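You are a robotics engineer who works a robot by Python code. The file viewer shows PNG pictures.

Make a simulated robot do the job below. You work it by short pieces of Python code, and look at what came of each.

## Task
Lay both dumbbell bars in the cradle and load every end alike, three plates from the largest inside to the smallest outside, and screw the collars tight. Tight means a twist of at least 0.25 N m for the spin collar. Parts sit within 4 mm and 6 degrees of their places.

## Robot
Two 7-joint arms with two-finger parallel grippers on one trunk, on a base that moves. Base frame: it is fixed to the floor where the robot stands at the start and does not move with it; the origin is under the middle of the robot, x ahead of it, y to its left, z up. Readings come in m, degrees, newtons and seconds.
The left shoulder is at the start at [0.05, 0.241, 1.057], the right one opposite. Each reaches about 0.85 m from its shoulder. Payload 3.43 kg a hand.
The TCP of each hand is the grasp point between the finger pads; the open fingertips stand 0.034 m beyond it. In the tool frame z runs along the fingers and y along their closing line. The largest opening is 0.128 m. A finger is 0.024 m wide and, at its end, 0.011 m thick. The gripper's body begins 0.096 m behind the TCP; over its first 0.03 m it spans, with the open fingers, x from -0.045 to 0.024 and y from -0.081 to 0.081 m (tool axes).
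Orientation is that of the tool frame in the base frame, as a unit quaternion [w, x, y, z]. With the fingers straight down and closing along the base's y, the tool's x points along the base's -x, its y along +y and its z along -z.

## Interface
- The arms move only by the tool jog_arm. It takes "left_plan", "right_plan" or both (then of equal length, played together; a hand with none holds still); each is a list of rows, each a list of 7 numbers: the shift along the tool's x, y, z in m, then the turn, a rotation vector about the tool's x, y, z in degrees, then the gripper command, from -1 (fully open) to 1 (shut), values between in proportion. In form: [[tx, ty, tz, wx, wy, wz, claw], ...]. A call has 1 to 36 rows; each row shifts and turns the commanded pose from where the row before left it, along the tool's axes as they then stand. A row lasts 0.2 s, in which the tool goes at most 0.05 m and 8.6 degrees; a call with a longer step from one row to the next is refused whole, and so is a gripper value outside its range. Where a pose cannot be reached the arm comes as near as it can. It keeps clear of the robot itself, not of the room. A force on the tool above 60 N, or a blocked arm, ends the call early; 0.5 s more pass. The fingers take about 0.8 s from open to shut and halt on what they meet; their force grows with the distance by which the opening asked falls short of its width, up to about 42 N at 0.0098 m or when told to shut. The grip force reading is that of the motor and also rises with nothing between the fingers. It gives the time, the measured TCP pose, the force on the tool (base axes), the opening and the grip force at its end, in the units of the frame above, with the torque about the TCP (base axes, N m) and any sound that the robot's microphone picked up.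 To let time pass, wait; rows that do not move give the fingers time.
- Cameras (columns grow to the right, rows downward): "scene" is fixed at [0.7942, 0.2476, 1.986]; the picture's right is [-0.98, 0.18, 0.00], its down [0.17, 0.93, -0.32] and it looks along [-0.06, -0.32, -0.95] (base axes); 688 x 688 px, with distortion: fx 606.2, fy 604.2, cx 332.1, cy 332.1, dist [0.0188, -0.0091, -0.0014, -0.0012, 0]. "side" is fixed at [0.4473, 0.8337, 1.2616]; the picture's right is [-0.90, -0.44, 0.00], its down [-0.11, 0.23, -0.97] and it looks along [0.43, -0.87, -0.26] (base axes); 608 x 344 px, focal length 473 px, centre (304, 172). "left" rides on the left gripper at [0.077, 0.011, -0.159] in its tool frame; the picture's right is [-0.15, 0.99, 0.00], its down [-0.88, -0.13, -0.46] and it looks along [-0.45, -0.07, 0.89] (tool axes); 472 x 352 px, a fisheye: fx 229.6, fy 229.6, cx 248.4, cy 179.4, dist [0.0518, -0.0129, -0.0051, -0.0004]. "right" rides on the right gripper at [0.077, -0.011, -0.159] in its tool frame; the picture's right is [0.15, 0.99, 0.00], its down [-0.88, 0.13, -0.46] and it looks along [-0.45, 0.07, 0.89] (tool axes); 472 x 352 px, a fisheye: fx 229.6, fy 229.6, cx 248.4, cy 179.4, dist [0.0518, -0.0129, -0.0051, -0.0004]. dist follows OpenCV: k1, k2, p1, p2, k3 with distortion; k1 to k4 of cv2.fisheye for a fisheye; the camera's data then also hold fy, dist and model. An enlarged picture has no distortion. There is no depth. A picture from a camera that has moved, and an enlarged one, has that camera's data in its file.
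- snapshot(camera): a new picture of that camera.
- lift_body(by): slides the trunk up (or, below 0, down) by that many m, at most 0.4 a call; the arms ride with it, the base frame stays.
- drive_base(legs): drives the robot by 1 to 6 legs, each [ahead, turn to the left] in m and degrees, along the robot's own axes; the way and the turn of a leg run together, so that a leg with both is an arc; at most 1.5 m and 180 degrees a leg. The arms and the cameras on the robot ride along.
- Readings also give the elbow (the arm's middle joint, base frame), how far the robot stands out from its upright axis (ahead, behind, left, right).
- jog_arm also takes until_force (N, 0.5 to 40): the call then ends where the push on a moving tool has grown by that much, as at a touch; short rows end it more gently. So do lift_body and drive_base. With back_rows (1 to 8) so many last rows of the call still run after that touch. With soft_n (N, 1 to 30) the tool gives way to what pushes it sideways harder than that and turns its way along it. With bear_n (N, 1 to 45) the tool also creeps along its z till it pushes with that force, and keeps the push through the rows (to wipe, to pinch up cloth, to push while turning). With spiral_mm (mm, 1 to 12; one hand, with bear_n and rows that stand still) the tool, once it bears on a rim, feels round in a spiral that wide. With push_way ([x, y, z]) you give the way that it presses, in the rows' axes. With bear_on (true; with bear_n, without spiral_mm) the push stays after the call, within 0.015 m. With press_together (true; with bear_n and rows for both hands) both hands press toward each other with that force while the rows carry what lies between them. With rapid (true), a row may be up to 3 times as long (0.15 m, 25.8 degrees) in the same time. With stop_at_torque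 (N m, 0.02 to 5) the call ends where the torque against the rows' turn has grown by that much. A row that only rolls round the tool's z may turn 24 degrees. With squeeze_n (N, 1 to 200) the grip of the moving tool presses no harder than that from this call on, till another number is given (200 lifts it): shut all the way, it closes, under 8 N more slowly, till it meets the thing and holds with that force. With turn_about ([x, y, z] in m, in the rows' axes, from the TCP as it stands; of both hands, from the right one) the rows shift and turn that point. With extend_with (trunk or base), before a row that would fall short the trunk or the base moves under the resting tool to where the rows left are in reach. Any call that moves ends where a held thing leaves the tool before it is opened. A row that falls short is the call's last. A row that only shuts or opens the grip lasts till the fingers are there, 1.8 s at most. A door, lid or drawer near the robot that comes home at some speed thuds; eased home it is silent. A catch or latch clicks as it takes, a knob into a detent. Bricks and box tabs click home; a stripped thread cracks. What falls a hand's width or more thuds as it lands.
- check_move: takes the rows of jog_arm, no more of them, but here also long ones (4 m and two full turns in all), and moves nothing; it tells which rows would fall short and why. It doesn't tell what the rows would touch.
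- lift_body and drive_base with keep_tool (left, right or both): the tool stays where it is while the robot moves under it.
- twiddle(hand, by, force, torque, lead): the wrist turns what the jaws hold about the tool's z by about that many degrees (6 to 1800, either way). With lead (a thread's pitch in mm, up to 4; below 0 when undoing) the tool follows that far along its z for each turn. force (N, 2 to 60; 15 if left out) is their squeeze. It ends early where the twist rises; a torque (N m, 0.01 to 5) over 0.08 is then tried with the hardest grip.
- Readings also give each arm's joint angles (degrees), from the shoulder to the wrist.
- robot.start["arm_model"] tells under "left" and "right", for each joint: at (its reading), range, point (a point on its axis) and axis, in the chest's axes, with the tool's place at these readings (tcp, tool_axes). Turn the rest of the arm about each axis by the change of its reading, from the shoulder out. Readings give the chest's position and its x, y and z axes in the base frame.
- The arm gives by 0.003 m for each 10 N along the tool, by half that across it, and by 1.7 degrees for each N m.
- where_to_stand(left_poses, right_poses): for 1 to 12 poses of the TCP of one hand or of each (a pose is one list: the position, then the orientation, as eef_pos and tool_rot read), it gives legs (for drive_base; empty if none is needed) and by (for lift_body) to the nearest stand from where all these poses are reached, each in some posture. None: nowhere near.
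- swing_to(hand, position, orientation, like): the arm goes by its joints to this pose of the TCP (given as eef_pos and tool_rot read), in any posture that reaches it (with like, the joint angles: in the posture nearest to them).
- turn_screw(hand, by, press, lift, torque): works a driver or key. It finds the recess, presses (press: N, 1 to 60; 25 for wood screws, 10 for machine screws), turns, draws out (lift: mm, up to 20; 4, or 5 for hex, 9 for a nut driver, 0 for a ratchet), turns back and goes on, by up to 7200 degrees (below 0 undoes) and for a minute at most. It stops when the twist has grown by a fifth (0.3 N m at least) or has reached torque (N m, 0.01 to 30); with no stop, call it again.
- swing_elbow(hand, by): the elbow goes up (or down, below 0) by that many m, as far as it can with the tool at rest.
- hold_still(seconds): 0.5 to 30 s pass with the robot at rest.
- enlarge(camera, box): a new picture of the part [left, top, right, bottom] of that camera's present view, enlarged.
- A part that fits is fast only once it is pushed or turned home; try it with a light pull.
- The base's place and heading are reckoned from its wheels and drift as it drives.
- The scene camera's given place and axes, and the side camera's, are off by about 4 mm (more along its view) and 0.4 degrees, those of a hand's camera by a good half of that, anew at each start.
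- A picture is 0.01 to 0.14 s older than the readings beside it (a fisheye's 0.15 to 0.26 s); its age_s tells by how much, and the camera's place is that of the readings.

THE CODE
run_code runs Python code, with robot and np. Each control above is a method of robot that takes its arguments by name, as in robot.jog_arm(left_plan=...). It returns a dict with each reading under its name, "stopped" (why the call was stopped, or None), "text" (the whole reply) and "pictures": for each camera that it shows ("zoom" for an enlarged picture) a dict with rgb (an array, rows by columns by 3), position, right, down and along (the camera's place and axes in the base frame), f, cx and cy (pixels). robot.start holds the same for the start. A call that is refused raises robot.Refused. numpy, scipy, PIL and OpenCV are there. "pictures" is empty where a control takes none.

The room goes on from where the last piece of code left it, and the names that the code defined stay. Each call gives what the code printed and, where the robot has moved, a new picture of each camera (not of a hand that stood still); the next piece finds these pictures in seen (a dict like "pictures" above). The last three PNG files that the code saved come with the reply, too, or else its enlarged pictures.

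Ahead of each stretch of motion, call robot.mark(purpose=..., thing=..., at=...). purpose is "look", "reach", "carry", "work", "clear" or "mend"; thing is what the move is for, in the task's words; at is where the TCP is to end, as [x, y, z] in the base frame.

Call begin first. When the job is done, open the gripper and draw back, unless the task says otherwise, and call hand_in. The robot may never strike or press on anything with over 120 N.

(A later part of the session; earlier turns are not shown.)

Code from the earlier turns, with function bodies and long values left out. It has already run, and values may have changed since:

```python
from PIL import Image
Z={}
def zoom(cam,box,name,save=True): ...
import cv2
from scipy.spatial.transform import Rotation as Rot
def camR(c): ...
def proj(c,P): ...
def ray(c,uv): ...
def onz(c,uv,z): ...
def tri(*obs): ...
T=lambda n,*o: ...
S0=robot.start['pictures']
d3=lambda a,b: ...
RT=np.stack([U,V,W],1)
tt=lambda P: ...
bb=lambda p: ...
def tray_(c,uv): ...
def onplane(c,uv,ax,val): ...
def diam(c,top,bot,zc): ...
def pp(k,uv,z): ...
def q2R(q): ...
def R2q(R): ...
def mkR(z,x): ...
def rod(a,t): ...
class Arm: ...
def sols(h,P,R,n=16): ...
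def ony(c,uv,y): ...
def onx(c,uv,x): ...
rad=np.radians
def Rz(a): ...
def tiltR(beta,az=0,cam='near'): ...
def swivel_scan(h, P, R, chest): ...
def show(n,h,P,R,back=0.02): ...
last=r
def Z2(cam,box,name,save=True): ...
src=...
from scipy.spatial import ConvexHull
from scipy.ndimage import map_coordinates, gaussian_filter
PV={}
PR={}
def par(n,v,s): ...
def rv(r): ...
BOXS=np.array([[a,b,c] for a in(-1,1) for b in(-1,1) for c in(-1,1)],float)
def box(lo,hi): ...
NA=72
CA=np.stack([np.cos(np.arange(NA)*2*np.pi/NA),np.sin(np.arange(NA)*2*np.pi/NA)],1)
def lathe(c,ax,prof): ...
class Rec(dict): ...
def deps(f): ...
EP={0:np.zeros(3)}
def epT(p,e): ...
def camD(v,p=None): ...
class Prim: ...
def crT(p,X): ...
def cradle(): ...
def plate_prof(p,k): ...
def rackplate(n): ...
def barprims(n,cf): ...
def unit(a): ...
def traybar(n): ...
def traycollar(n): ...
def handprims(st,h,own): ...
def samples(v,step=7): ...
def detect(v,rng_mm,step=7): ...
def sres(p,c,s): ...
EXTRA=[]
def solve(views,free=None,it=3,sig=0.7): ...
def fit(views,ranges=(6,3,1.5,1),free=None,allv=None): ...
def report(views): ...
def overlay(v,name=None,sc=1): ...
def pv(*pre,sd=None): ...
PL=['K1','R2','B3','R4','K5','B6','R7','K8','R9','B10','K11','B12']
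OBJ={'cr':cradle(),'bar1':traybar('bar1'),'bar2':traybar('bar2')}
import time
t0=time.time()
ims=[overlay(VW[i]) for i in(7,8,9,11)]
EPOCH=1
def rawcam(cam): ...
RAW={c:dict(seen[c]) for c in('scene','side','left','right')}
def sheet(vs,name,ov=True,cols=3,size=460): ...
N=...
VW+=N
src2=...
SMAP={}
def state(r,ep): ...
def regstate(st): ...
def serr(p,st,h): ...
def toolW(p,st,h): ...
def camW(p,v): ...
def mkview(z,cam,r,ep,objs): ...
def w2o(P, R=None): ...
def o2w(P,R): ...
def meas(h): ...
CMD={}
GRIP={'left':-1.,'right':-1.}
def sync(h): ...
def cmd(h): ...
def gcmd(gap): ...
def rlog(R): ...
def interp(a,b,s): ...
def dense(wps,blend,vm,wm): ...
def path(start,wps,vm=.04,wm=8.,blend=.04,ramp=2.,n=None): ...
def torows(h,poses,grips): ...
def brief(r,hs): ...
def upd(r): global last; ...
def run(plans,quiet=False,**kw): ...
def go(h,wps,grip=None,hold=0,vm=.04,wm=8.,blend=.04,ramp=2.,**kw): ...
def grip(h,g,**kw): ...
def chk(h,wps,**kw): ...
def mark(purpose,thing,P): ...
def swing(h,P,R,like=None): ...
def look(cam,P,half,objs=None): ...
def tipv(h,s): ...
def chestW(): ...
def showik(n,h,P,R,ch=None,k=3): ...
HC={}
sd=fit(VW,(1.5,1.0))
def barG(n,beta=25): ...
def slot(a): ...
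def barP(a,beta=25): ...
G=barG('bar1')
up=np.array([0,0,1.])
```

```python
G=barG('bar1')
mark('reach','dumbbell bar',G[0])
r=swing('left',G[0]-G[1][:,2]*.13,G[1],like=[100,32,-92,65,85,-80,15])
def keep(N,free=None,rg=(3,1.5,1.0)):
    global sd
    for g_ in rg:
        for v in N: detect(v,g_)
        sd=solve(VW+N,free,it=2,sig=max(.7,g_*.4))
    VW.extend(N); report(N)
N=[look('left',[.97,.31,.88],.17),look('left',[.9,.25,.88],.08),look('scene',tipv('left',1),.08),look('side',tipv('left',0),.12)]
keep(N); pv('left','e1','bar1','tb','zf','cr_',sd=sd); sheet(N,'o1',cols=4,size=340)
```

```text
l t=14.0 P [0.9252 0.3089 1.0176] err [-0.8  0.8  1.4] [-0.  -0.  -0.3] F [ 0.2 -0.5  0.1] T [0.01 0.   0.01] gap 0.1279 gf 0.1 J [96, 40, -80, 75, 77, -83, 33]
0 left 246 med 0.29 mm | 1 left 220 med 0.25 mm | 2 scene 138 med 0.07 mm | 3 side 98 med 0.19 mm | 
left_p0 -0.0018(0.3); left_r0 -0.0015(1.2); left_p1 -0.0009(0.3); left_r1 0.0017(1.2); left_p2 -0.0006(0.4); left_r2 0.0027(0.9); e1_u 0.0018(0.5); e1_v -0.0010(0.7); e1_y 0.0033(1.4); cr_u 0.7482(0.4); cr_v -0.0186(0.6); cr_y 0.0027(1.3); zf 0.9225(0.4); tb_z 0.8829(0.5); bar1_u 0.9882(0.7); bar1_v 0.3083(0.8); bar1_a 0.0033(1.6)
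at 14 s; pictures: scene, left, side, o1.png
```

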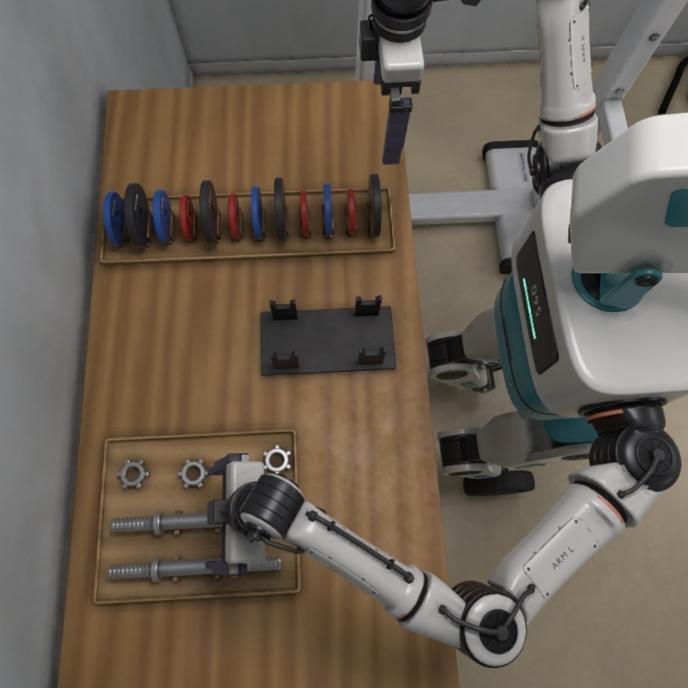

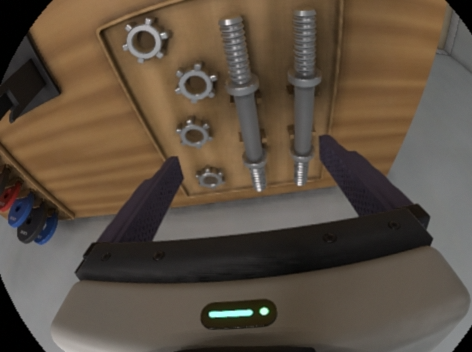

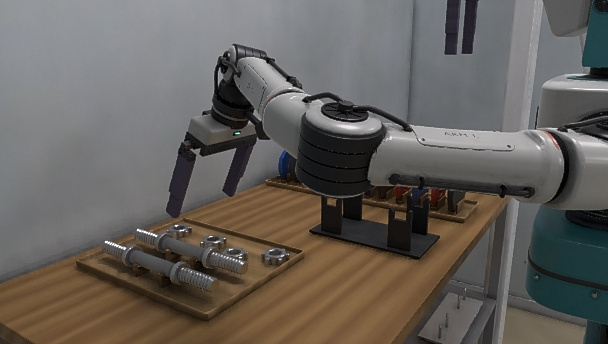

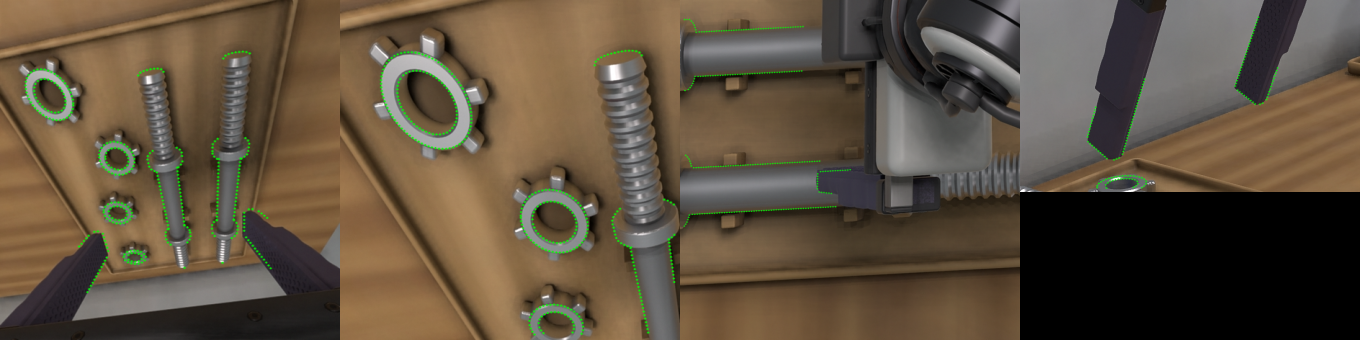

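```python
G=barG('bar1'); Pf=barP(1)
def bias(h):
    m=meas(h);c=cmd(h); return c[0]-m[0]
b=bias('left')*.5
chk('left',[G,(G[0]+up*.12,G[1]),(Pf[0]+up*.07,Pf[1]),Pf])
r=go('left',[(G[0]+b,G[1])],grip=gcmd(.05),vm=.025,ramp=2.5)
r=grip('left',1.)
```

```text
20 every row is in reach
l t=15.9 P [0.9813 0.3081 0.8974] err [ 0.3  0.2 -1.2] [-0.  -0.  -0.3] F [0.3 0.2 0.5] T [ 0.01  0.01 -0.02] gap 0.0499 gf 0.1 J [84, 32, -81, 58, 72, -70, 26]
   >> left joints allow a turn about the tool's z of: [200.0, -150.0]
l t=17.1 P [0.9813 0.3085 0.8976] err [ 0.3  0.6 -1. ] [ 0.1 -0.   0.1] F [-0.4  0.6  0.9] T [ 0.01 -0.2  -0.01] gap 0.0244 gf 41.8 J [84, 32, -82, 58, 72, -70, 27]
   >> left joints allow a turn about the tool's z of: [200.0, -150.0]
at 17 s; pictures: scene, left, side
```

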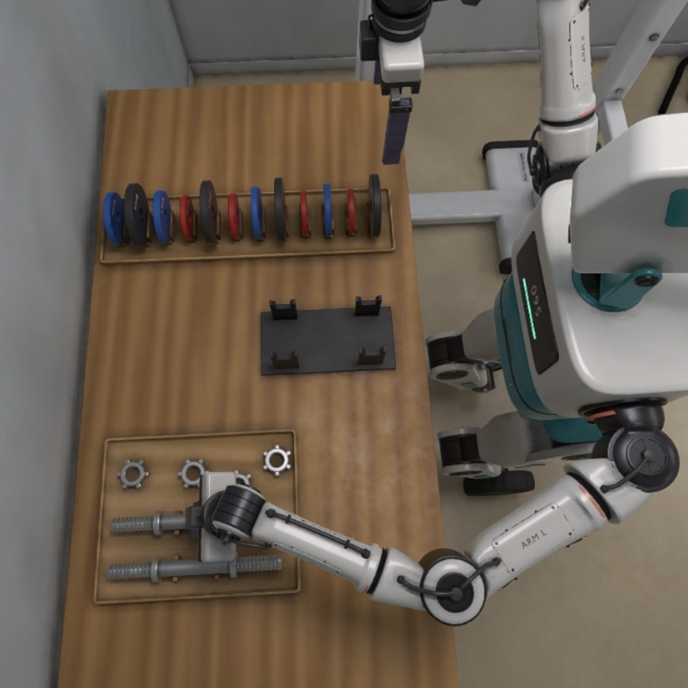

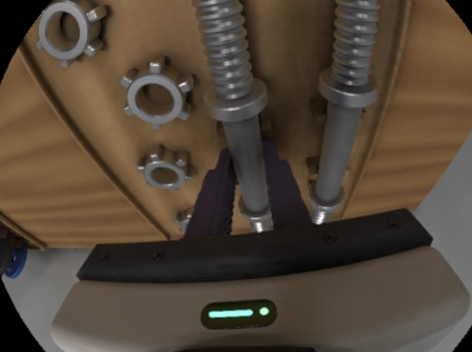

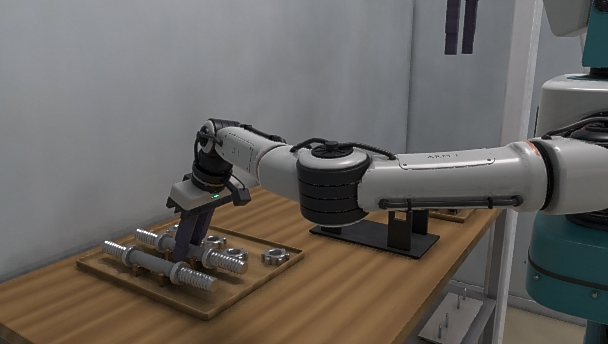

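```python
def sethold(n,h,c,ax,sp=.002,sa=.03):
    P,R=meas(h); c=R.T@(np.array(c)-P); HOLD[n]=(h,R.T@np.array(ax,float))
    for i in range(3): par(n+'_h%d'%i,c[i],sp); par(n+'_k%d'%i,0,sa)
HOLD={}
def heldT(p,n):
    h,a=HOLD[n]; return np.array([p[n+'_h%d'%i] for i in range(3)]),unit(a+np.array([p[n+'_k%d'%i] for i in range(3)]))
def heldcf(n):
    h=HOLD[n][0]; st=state(last,EPOCH); regstate(st)
    def cf(p):
        t,R=toolW(p,st,h); c,a=heldT(p,n); return t+R@c,R@a
    return cf
sethold('hb1','left',[PV['bar1_u'],PV['bar1_v'],PV['tb_z']],[1,PV['bar1_a'],0]); del OBJ['bar1']
G=cmd('left'); Pf=barP(1)
mark('carry','dumbbell bar',Pf[0])
r=go('left',[(G[0]+up*.125,G[1]),(Pf[0]+up*.085,Pf[1]),(Pf[0]+up*.04,Pf[1])],vm=.035,blend=[.06,.03],ramp=3)
def withheld(pr): return list(OBJ.values())+[pr]
ob=withheld(barprims('hb1',heldcf('hb1'))); c_=heldcf('hb1')(PV)[0]
N=[look('left',c_+[0,.06,-.02],.11,ob),look('left',[.72,-.02,.9],.12,ob),look('scene',c_,.18,ob),look('side',c_-up*.02,.2,ob)]
keep(N); pv('hb1','e1','zf','cr_',sd=sd); sheet(N,'o1',cols=2,size=500); print(heldcf('hb1')(PV),slot(1))
```

```text
l t=22.1 P [ 0.8285 -0.0098  0.9918] err [0.5 1.  0.4] [0.1 0.  0. ] F [  0.1  -0.5 -11. ] T [ 0.04 -0.   -0.03] gap 0.0244 gf 42.1 J [88, 11, -72, 67, 96, -86, -35]
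   >> left joints allow a turn about the tool's z of: [130.0, -210.0]
0 left 124 med 0.18 mm | 1 left 121 med 0.23 mm | 2 scene 94 med 0.19 mm | 3 side 122 med 0.13 mm | 
e1_u 0.0018(0.5); e1_v -0.0004(0.7); e1_y 0.0029(1.4); cr_u 0.7479(0.4); cr_v -0.0190(0.6); cr_y 0.0026(1.2); zf 0.9234(0.4); hb1_h0 -0.0018(0.2); hb1_k0 -0.0025(27.3); hb1_h1 -0.0002(0.2); hb1_k1 0.0023(2.2); hb1_h2 0.0166(0.5); hb1_k2 -0.0055(13.0)
(array([ 0.829 , -0.0167,  0.9767]), array([ 0.001 , -1.    ,  0.0028])) [ 0.8278 -0.0188  0.9359]
at 22 s; pictures: scene, left, side, o1.png
```

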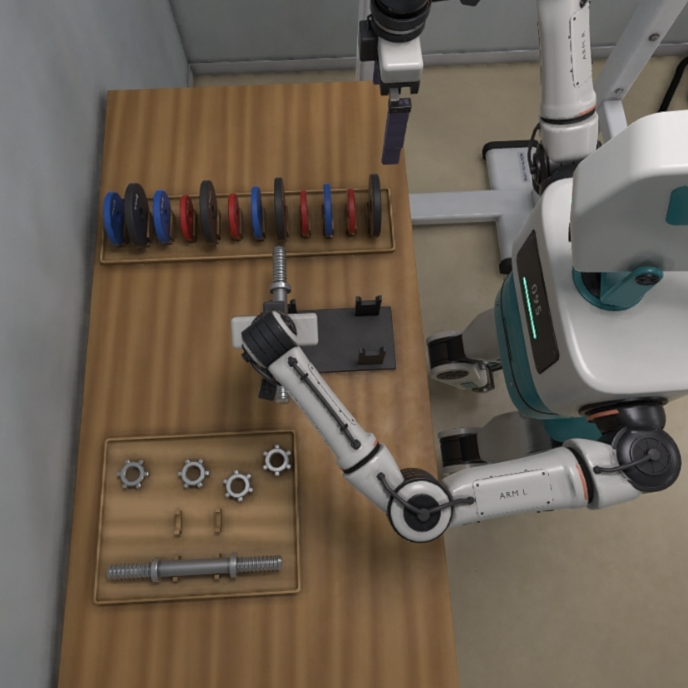

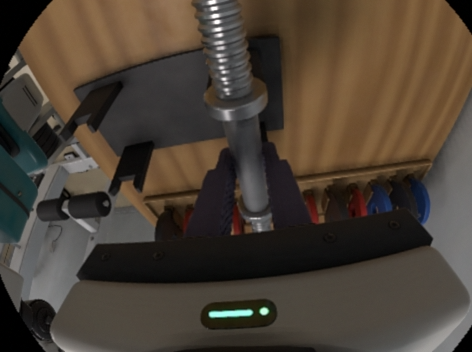

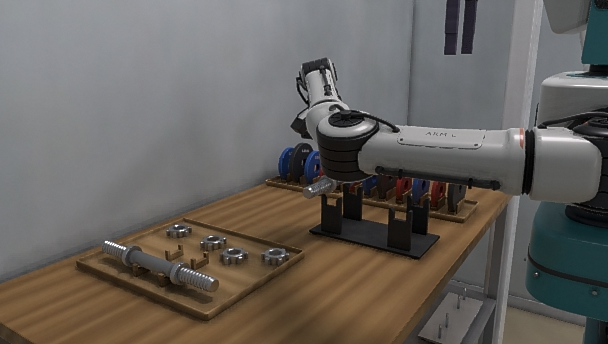

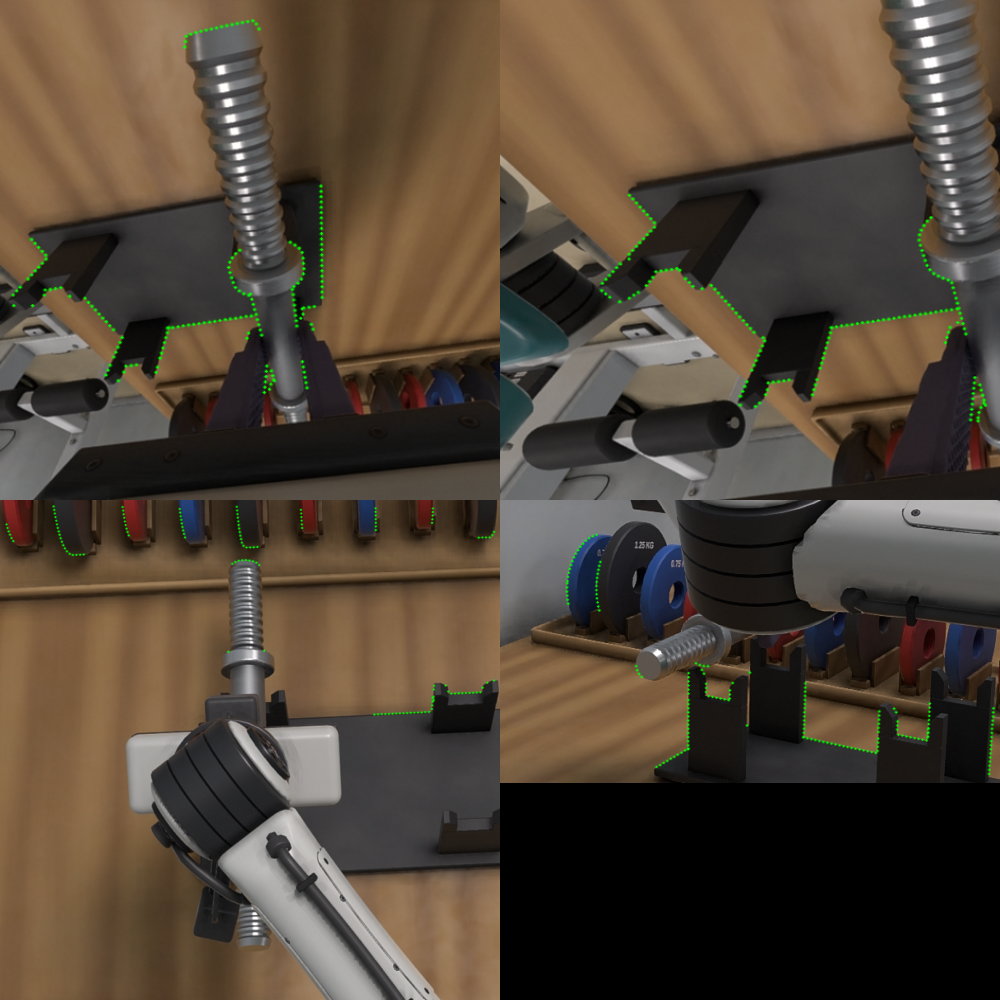

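```python
c_,a_=heldcf('hb1')(PV); P,R=cmd('left'); d=slot(1)-c_
r=go('left',[(P+[d[0],d[1],-0.012],R),(P+d-up*.004,R)],vm=.005,ramp=1,blend=.005,until_force=7)
print(heldcf('hb1')(PV))
```

```text
l t=24.6 P [ 0.8269 -0.0131  0.9495] err [ 0.1 -0.6  2.9] [ 0.1 -0.2  0.1] F [ 2.  -1.1 -4.7] T [ 0.32 -0.08 -0.1 ] gap 0.0244 gf 42.3 J [84, 11, -73, 69, 93, -82, -35]
   >> left joints allow a turn about the tool's z of: [130.0, -210.0]
(array([ 0.8268, -0.0217,  0.9352]), array([ 0.0044, -1.    ,  0.0051]))
at 25 s; pictures: scene, left, side
```

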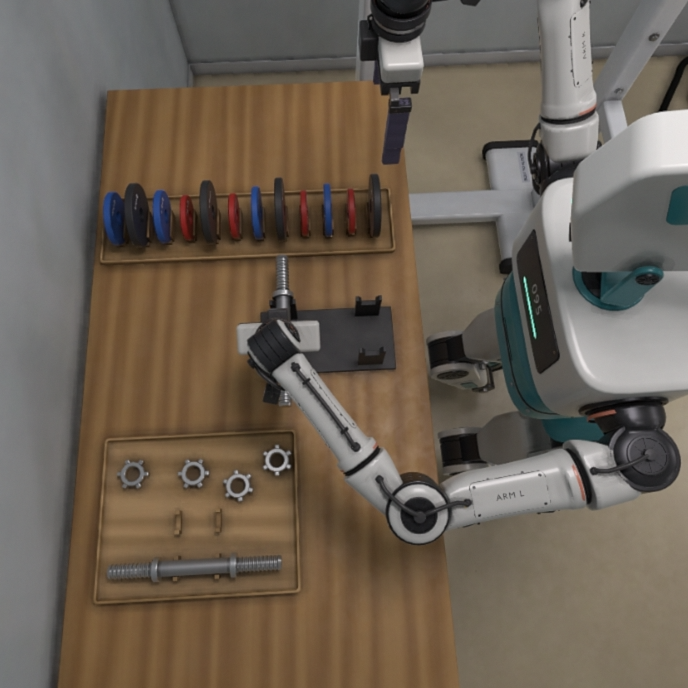

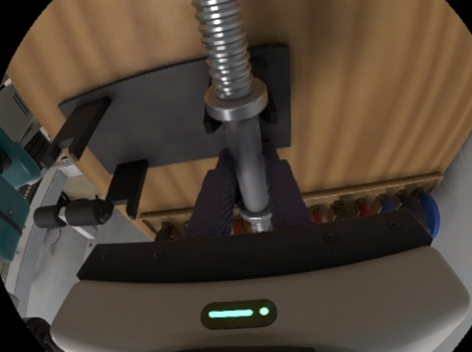

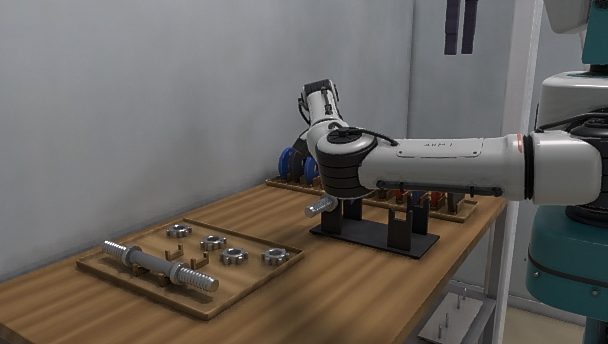

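```python
ob=withheld(barprims('hb1',heldcf('hb1'))); c_=heldcf('hb1')(PV)[0]
N=[look('left',c_+[0,.06,-.02],.09,ob),look('left',[.72,-.02,.9],.12,ob),look('scene',c_,.18,ob),look('side',c_-up*.02,.16,ob)]
keep(N); pv('hb1','e1','zf','cr_',state(last,EPOCH)['leftid'],sd=sd); sheet(N,'o1',cols=4,size=340); print(heldcf('hb1')(PV),slot(1))
```

```text
0 left 117 med 0.22 mm | 1 left 99 med 0.16 mm | 2 scene 68 med 0.17 mm | 3 side 37 med 0.11 mm | 
e1_u 0.0020(0.5); e1_v -0.0008(0.6); e1_y 0.0035(1.4); cr_u 0.7478(0.4); cr_v -0.0189(0.5); cr_y 0.0026(1.2); zf 0.9236(0.4); hb1_h0 -0.0018(0.2); hb1_k0 -0.0035(27.3); hb1_h1 -0.0003(0.1); hb1_k1 0.0022(1.9); hb1_h2 0.0164(0.5); hb1_k2 -0.0077(12.8); s8l_p0 0.0007(0.3); s8l_r0 -0.0001(1.2); s8l_p1 -0.0002(0.3); s8l_r1 0.0001(1.1); s8l_p2 -0.0003(0.3); s8l_r2 0.0009(1.1)
(array([ 0.8276, -0.022 ,  0.9351]), array([ 0.0059, -1.    ,  0.0077])) [ 0.8277 -0.0187  0.9361]
at 25 s; pictures: o1.png
```

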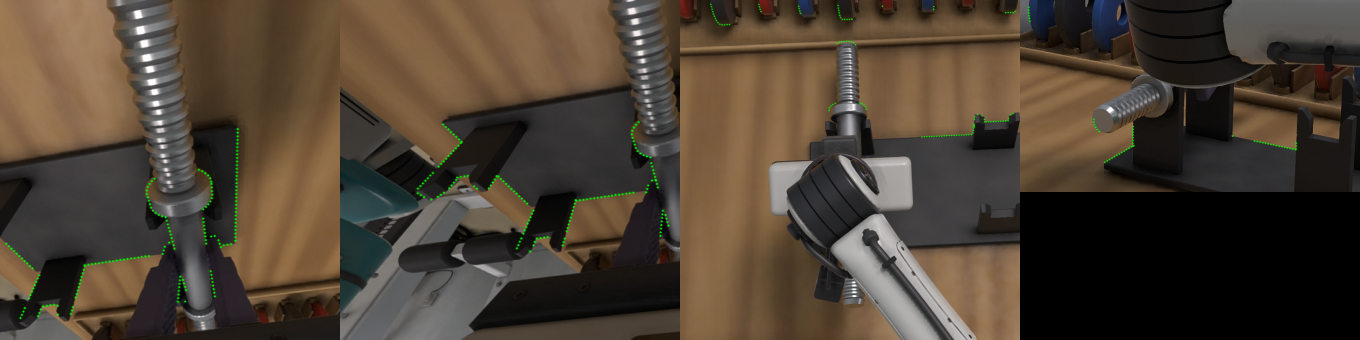

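```python
P,R=cmd('left')
r=go('left',[(P+[0,.0032,0],R)],vm=.004,ramp=1)
ob=withheld(barprims('hb1',heldcf('hb1'))); c_=heldcf('hb1')(PV)[0]
N=[look('left',c_+[0,.06,-.02],.09,ob),look('left',[.72,-.02,.9],.12,ob),look('scene',c_,.18,ob)]
keep(N,rg=(2,1)); print(heldcf('hb1')(PV),slot(1))
if abs(heldcf('hb1')(PV)[0][1]-slot(1)[1])<.0013:
    G2=barG('bar2'); mark('clear','dumbbell bar',P+up*.08)
    r=grip('left',gcmd(.05))
    P,R=cmd('left'); mark('reach','second dumbbell bar',G2[0])
    r=go('left',[(P-R[:,2]*.10,R),(G2[0]-G2[1][:,2]*.13,G2[1]),(G2[0]-G2[1][:,2]*.05,G2[1])],blend=.05)
```

```text
l t=25.4 P [ 0.8261 -0.0105  0.9515] err [-1.  -1.2  4.9] [ 0.1 -0.2  0.1] F [ 1.9 -3.7 -2.5] T [ 0.2  -0.06 -0.07] gap 0.0244 gf 42.2 J [84, 12, -73, 69, 93, -82, -35]
   >> left joints allow a turn about the tool's z of: [130.0, -210.0]
0 left 103 med 0.17 mm | 1 left 95 med 0.10 mm | 2 scene 62 med 0.14 mm | 
(array([ 0.8259, -0.0203,  0.9372]), array([ 0.0087, -0.9999,  0.0058])) [ 0.8276 -0.0186  0.9359]
at 25 s; pictures: scene, side, 092_zoom.png, 093_zoom.png, 094_zoom.png
```

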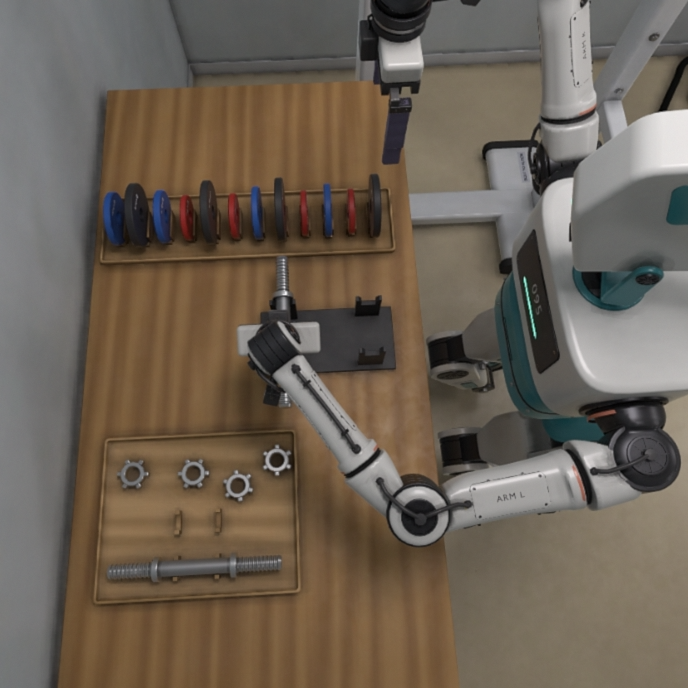

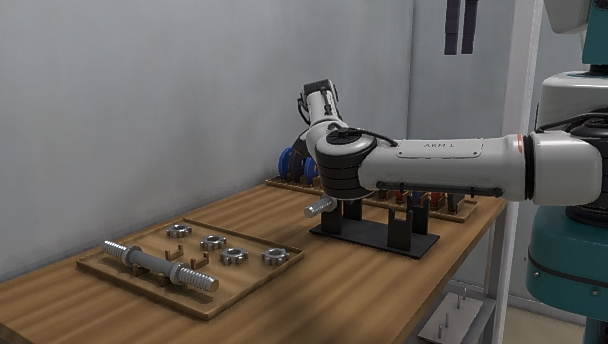

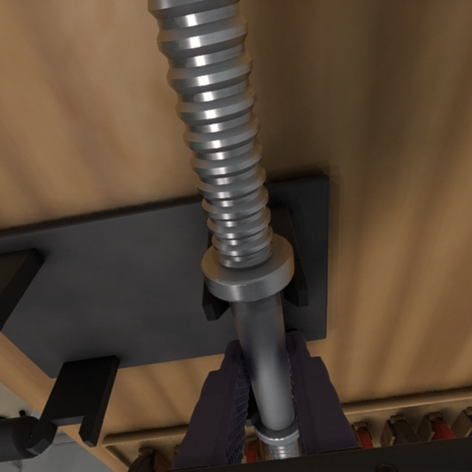

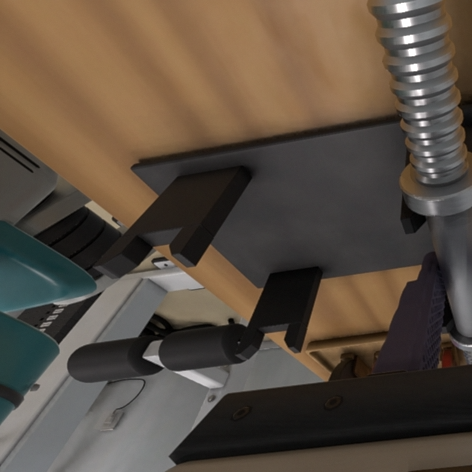

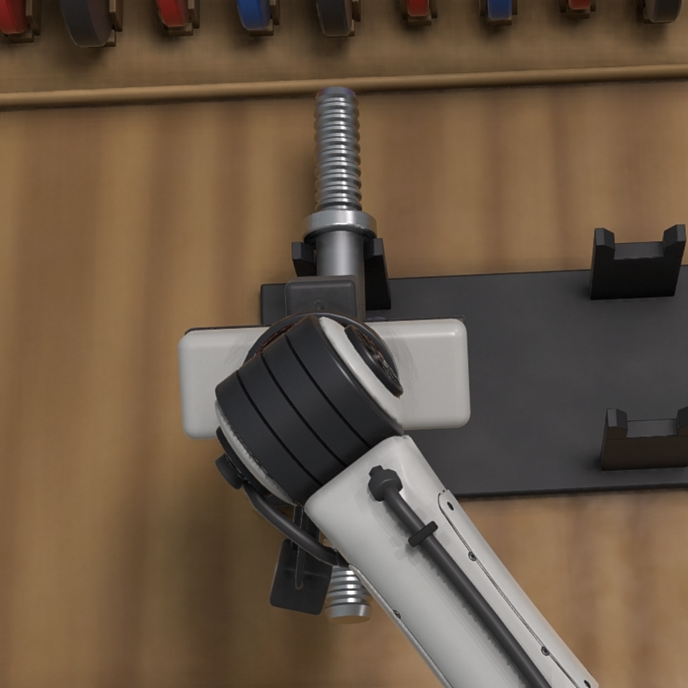

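```python
def regstate(st):
    for h in('left','right'):
        n=st[h+'id']
        if n+'_p0' not in PV:
            for i in range(3): par(n+'_p%d'%i,0,.0009); par(n+'_r%d'%i,0,rad(.1))
import re
for n in PV:
    if re.match(r's\d+[lr]_p',n): PR[n]=(0,.0009)
    if re.match(r's\d+[lr]_r',n): PR[n]=(0,rad(.1))
N=[look('side',c_-up*.02,.16,ob),look('left',[.95,-.28,.9],.2,ob),look('scene',[.79,-.1,.92],.1,ob)]
keep(N,rg=(2,1)); sd=fit(VW,(1.2,1.))
for k in SMAP.values():
    if k+'_p0' in PV and abs(PV[k+'_p0'])>0: print(k,np.round([PV[k+'_p%d'%i]*1e3 for i in range(3)],1),np.round([np.degrees(PV[k+'_r%d'%i]) for i in range(3)],2))
pv('left','hb1','e1','zf','cr_',sd=sd);print(heldcf('hb1')(PV),slot(1)); sheet(N,'o1',cols=3,size=400)
```

```text
0 side 42 med 0.07 mm | 1 left 38 med 0.17 mm | 2 scene 60 med 0.14 mm | 
s0l [ 1.  -0.2  1.5] [-0.02  0.    0.09]
s1r [-0.8  0.3 -0.2] [0.03 0.01 0.  ]
s2l [-0.6 -0.2 -0.2] [ 0.02 -0.12  0.09]
s3r [ 0.1 -0.4  0.4] [ 0.04 -0.04 -0.07]
s4l [-1.2 -0.9 -0.2] [ 0.    0.05 -0.04]
s6l [ 0.7  2.2 -1.1] [ 0.05 -0.06 -0.14]
s8l [ 1.   0.3 -0.6] [-0.01  0.04  0.03]
s10l [ 0.1 -1.1  0.2] [0.01 0.03 0.04]
left_p0 -0.0022(0.2); left_r0 -0.0006(1.0); left_p1 -0.0011(0.2); left_r1 0.0019(1.0); left_p2 -0.0002(0.4); left_r2 0.0020(0.8); e1_u 0.0013(0.8); e1_v -0.0002(1.0); e1_y 0.0005(1.7); cr_u 0.7472(0.7); cr_v -0.0196(0.8); cr_y 0.0010(1.4); zf 0.9231(0.5); hb1_h0 -0.0020(0.1); hb1_k0 -0.0041(27.3); hb1_h1 -0.0003(0.1); hb1_k1 0.0075(1.7); hb1_h2 0.0170(0.5); hb1_k2 -0.0092(12.7)
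(array([ 0.8252, -0.0216,  0.9372]), array([ 0.0079, -0.9999,  0.0088])) [ 0.8269 -0.0195  0.9356]
at 25 s; pictures: o1.png
```

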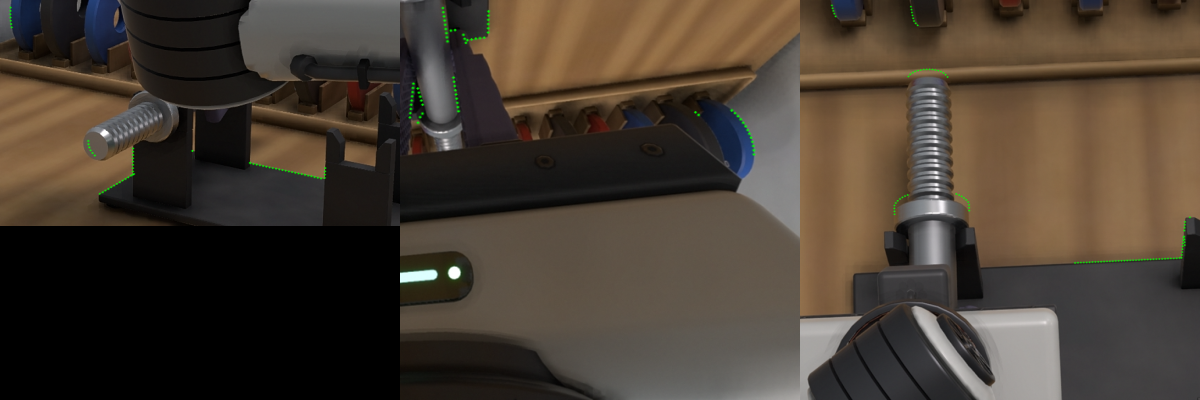

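```python
def barcf(n,a):
    return lambda p:(crT(p,np.array([a*p['pu']+p[n+'_u'],p[n+'_v'],p['zf']+p['bar_r']+p[n+'_z']])),rod(up,p['cr_y']+p[n+'_a'])@unit([0,1,p[n+'_b']]))
def newbar(n,a,v0=0):
    par(n+'_u',0,.0007);par(n+'_v',v0,.004);par(n+'_z',0,.0002);par(n+'_a',0,.006);par(n+'_b',0,.002); return barprims(n,barcf(n,a))
VW=[v for v in VW if v['st']['leftid'] not in('s8l','s10l')]
OBJ['F']=newbar('F0',1)
N=[look('side',c_-up*.02,.12),look('scene',[.79,-.1,.92],.1),look('scene',[.79,.07,.92],.1),look('left',c_+[0,.06,-.02],.09),look('left',[.72,-.02,.9],.12)]
keep(N,rg=(5,3,2,1)); pv('F0',state(last,EPOCH)['leftid'],sd=sd); sheet(N,'o1',cols=3,size=400)
```

```text
0 side 57 med 0.08 mm | 1 scene 69 med 0.07 mm | 3 left 128 med 0.18 mm | 4 left 108 med 0.11 mm | 
s10l_p0 0.0004(0.5); s10l_r0 -0.0009(1.4); s10l_p1 -0.0006(0.5); s10l_r1 0.0013(1.3); s10l_p2 -0.0001(0.5); s10l_r2 0.0025(1.3); F0_u -0.0005(0.2); F0_v 0.0008(0.2); F0_z -0.0000(0.2); F0_a -0.0029(1.7); F0_b 0.0009(1.6)
at 25 s; pictures: o1.png
```

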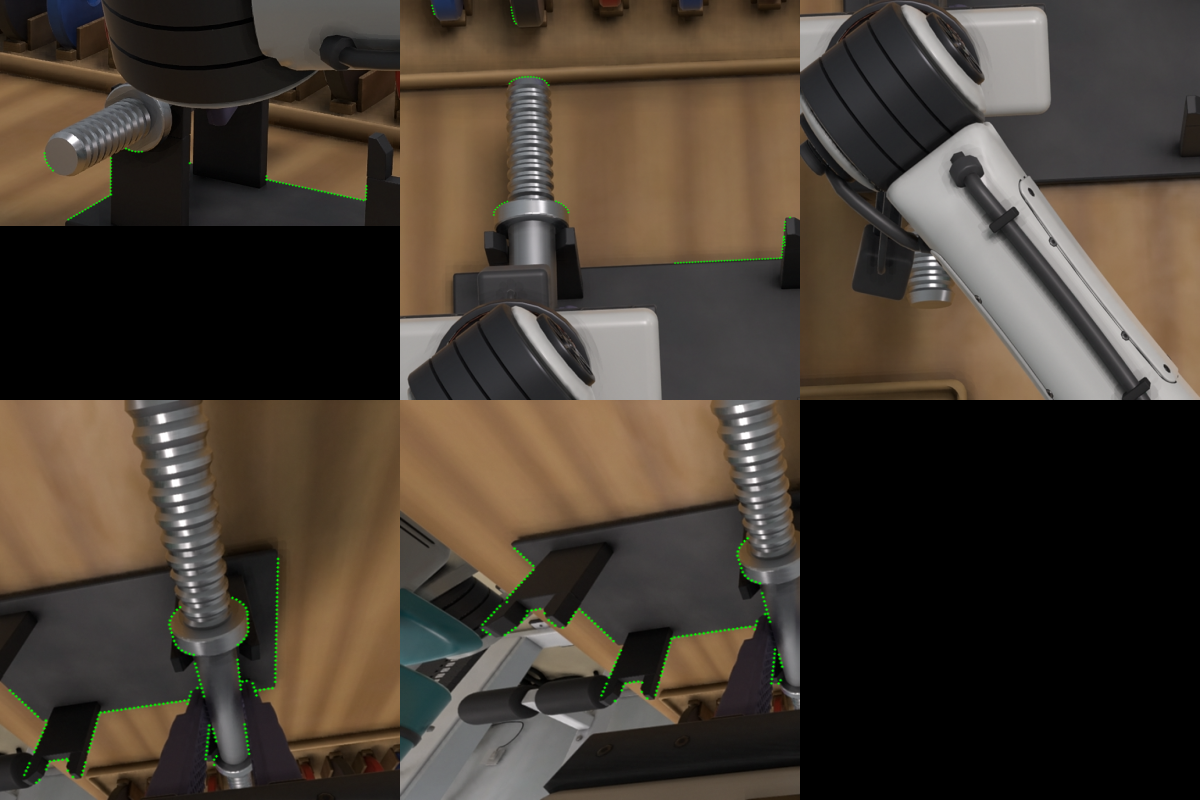

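```python
G2=barG('bar2'); P,R=cmd('left'); mark('clear','dumbbell bar',P-R[:,2]*.10)
r=grip('left',gcmd(.05),quiet=True)
mark('reach','second dumbbell bar',G2[0])
r=go('left',[(P-R[:,2]*.10,R),(G2[0]-G2[1][:,2]*.15,G2[1]),(G2[0]-G2[1][:,2]*.06,G2[1])],blend=.05)
OBJ['F']=newbar('F1',1,PV['F0_v'])
N=[look('left',[.97,.37,.88],.13),look('left',[.9,.25,.88],.08),look('scene',slot(1),.17),look('side',slot(1),.16)]
keep(N,rg=(5,3,2,1)); pv('F1','bar2','cr_','e1',state(last,EPOCH)['leftid'],sd=sd); sheet(N,'o1',cols=4,size=340)
```

```text
l t=32.0 P [0.9548 0.3798 0.9528] err [ 0.7 -1.1 -1.4] [-0.   0.1 -0. ] F [0.1 0.2 0.1] T [-0.01  0.02  0.01] gap 0.0503 gf 0.0 J [86, 42, -74, 64, 73, -77, 20]
   >> left joints allow a turn about the tool's z of: [190.0, -150.0]
0 left 179 med 0.35 mm | 1 left 119 med 0.43 mm | 2 scene 188 med 0.11 mm | 
e1_u 0.0011(0.8); e1_v -0.0003(1.0); e1_y 0.0008(1.7); cr_u 0.7473(0.7); cr_v -0.0195(0.8); cr_y 0.0011(1.4); bar2_u 0.9875(1.0); bar2_v 0.3815(1.0); bar2_a 0.0014(1.9); F1_u -0.0007(0.2); F1_v 0.0024(0.2); F1_z 0.0000(0.2); F1_a 0.0010(2.0); F1_b -0.0006(1.9); s12l_p0 -0.0014(0.5); s12l_r0 0.0009(1.5); s12l_p1 -0.0007(0.5); s12l_r1 -0.0010(1.3); s12l_p2 -0.0007(0.5); s12l_r2 -0.0014(1.2)
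at 32 s; pictures: scene, left, side, o1.png
```

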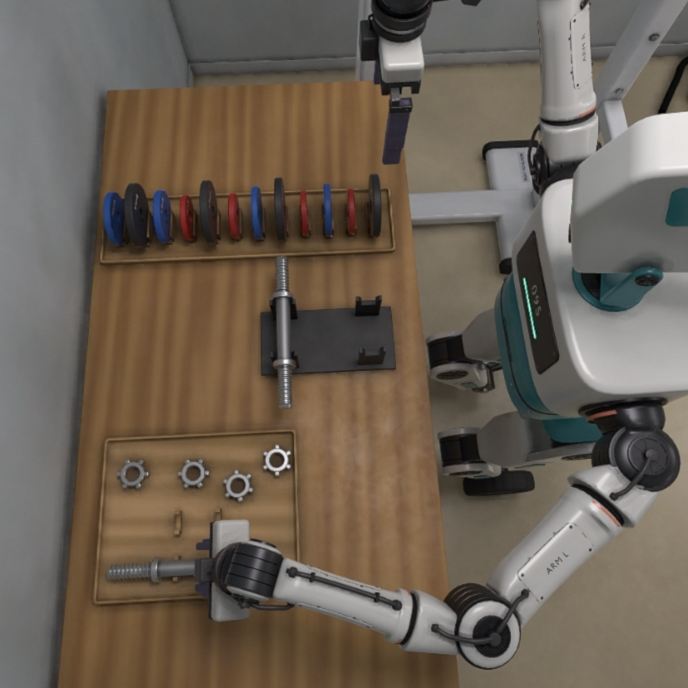

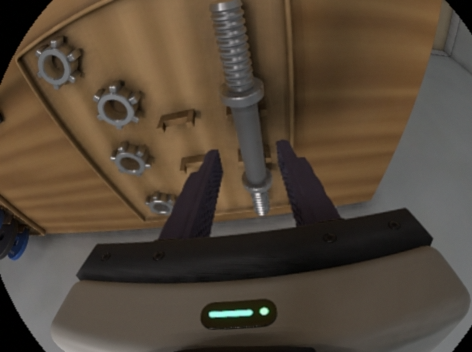

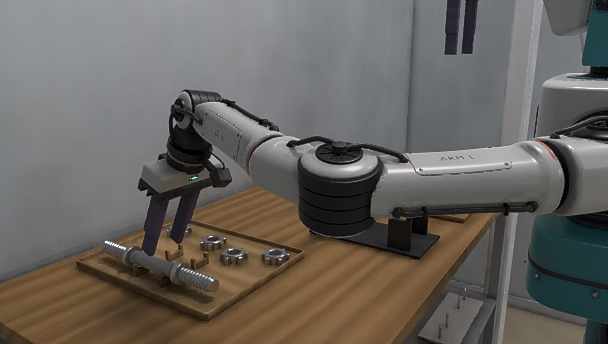

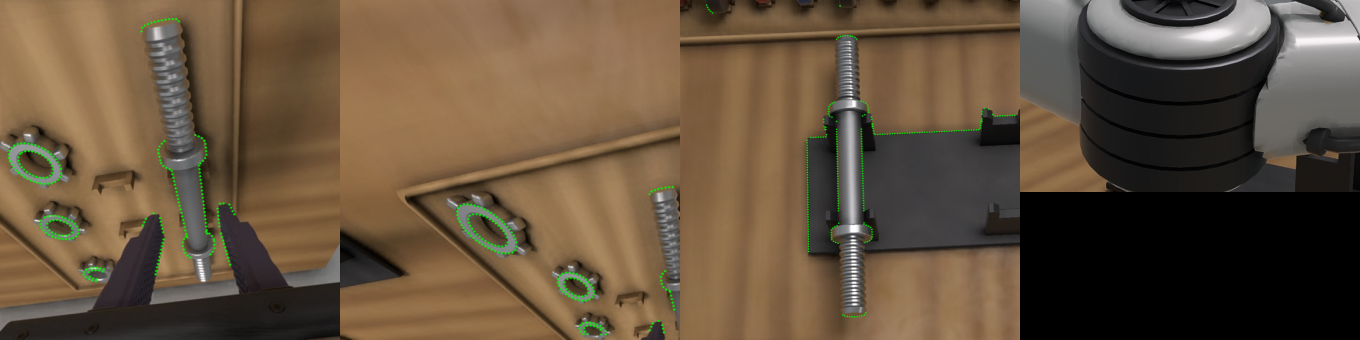

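```python
VW=[v for v in VW if not(v['cam']=='left' and v['st']['leftid'] in('s6l','s12l'))]
sd=solve(VW)
G2=barG('bar2')
r=go('left',[G2],vm=.025,ramp=2,quiet=True)
r=grip('left',1.)
sethold('hb2','left',[PV['bar2_u'],PV['bar2_v'],PV['tb_z']],[1,PV['bar2_a'],0]); del OBJ['bar2']
G=cmd('left'); Pn=barP(-1)
mark('carry','second dumbbell bar',Pn[0])
r=go('left',[(G[0]+up*.13,G[1]),(Pn[0]+up*.09,Pn[1]),(Pn[0]+up*.032,Pn[1])],vm=.035,blend=[.06,.03],ramp=3,hold=2)
ob=withheld(barprims('hb2',heldcf('hb2'))); c_=heldcf('hb2')(PV)[0]
N=[look('left',c_+[0,.06,-.02],.11,ob),look('left',[.82,0,.9],.13,ob),look('scene',c_,.18,ob),look('side',c_-up*.02,.2,ob),look('right',c_,.18,ob)]
keep(N,rg=(5,3,2,1)); pv('hb2','e1','zf','cr_','F1',state(last,EPOCH)['leftid'],sd=sd); sheet(N,'o1',cols=3,size=400); print(heldcf('hb2')(PV),slot(-1))
```

```text
l t=34.2 P [0.9793 0.3814 0.9001] err [-0.5 -0.2  0.5] [-0.1  0.1 -0.1] F [-0.3 -0.9 -0.3] T [0.01 0.06 0.01] gap 0.024 gf 42.3 J [82, 37, -75, 54, 72, -70, 16]
   >> left joints allow a turn about the tool's z of: [190.0, -160.0]
l t=39.2 P [ 0.6673 -0.013   0.983 ] err [-0.2 -1.2 -0.4] [0.4 0.1 0.2] F [ -0.2  -0.1 -11.3] T [ 0.08 -0.03  0.  ] gap 0.024 gf 41.8 J [85, 22, -72, 109, 93, -83, -4]
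   >> left joints allow a turn about the tool's z of: [160.0, -180.0]
0 left 110 med 0.15 mm | 1 left 118 med 0.17 mm | 2 scene 147 med 0.11 mm | 4 right 91 med 0.42 mm | 
e1_u 0.0013(0.8); e1_v -0.0011(1.0); e1_y 0.0017(1.7); cr_u 0.7473(0.7); cr_v -0.0194(0.8); cr_y 0.0013(1.4); zf 0.9231(0.5); F1_u -0.0007(0.1); F1_v 0.0024(0.1); F1_z 0.0001(0.2); F1_a 0.0013(1.5); F1_b -0.0006(1.6); hb2_h0 -0.0002(0.2); hb2_k0 -0.0034(27.4); hb2_h1 -0.0008(0.2); hb2_k1 0.0031(2.3); hb2_h2 0.0186(0.5); hb2_k2 -0.0076(13.1); s14l_p0 -0.0004(0.4); s14l_r0 -0.0000(1.4); s14l_p1 0.0013(0.4); s14l_r1 -0.0003(1.4); s14l_p2 -0.0014(0.5); s14l_r2 -0.0005(1.0)
(array([ 0.6662, -0.0197,  0.9648]), array([ 0.0104, -0.9999,  0.0023])) [ 0.6675 -0.0195  0.9356]
at 39 s; pictures: scene, left, side, o1.png
```

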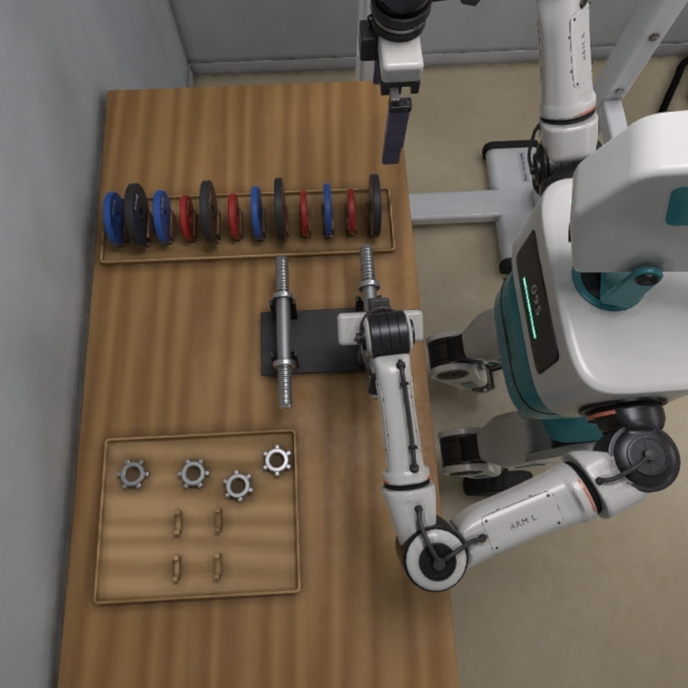

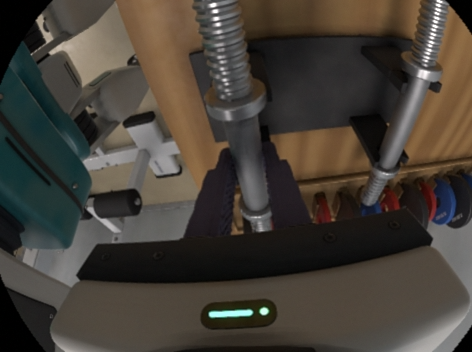

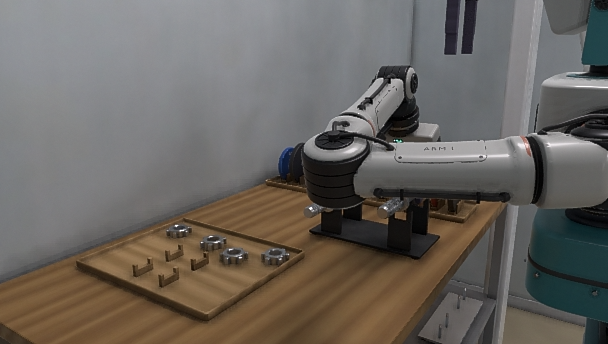

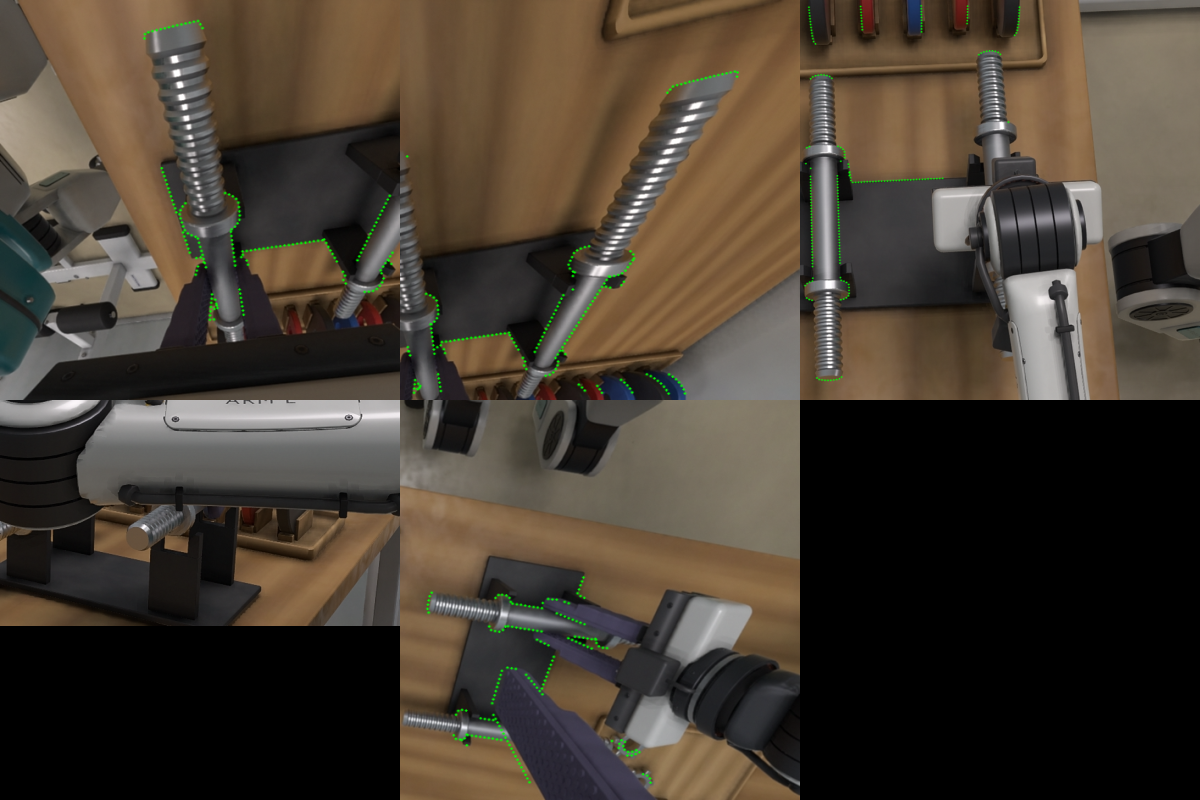

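```python
c_,a_=heldcf('hb2')(PV); P,R=cmd('left'); d=slot(-1)-c_; R2=Rz(-0.5)@R
r=go('left',[(P+[d[0],d[1],-0.008],R2),(P+d-up*.002,R2)],vm=.005,ramp=1,blend=.005,until_force=8,hold=2)
OBJ['N']=newbar('N0',-1)
N=[look('left',slot(-1)+[0,.06,-.02],.1),look('left',[.82,0,.9],.13),look('scene',slot(-1),.18),look('right',slot(-1),.18)]
keep(N,rg=(5,3,2,1)); pv('N0',state(last,EPOCH)['leftid'],sd=sd); sheet(N,'o1',cols=4,size=340)
```

```text
l t=41.3 P [ 0.6677 -0.0108  0.9532] err [-1.3  0.9  1. ] [ 0.1 -0.   0.3] F [-3.7  0.3 -9.5] T [0.03 0.05 0.12] gap 0.024 gf 42.5 J [82, 23, -74, 110, 90, -80, -6]
   >> left joints allow a turn about the tool's z of: [160.0, -180.0]
0 left 103 med 0.12 mm | 1 left 154 med 0.16 mm | 2 scene 132 med 0.10 mm | 3 right 84 med 0.15 mm | 
N0_u 0.0007(0.2); N0_v -0.0002(0.2); N0_z 0.0001(0.2); N0_a -0.0010(1.9); N0_b -0.0002(1.8); s16l_p0 0.0004(0.4); s16l_r0 0.0001(1.3); s16l_p1 0.0008(0.4); s16l_r1 0.0000(1.2); s16l_p2 -0.0006(0.4); s16l_r2 -0.0012(0.9)
at 41 s; pictures: scene, left, side, o1.png
```

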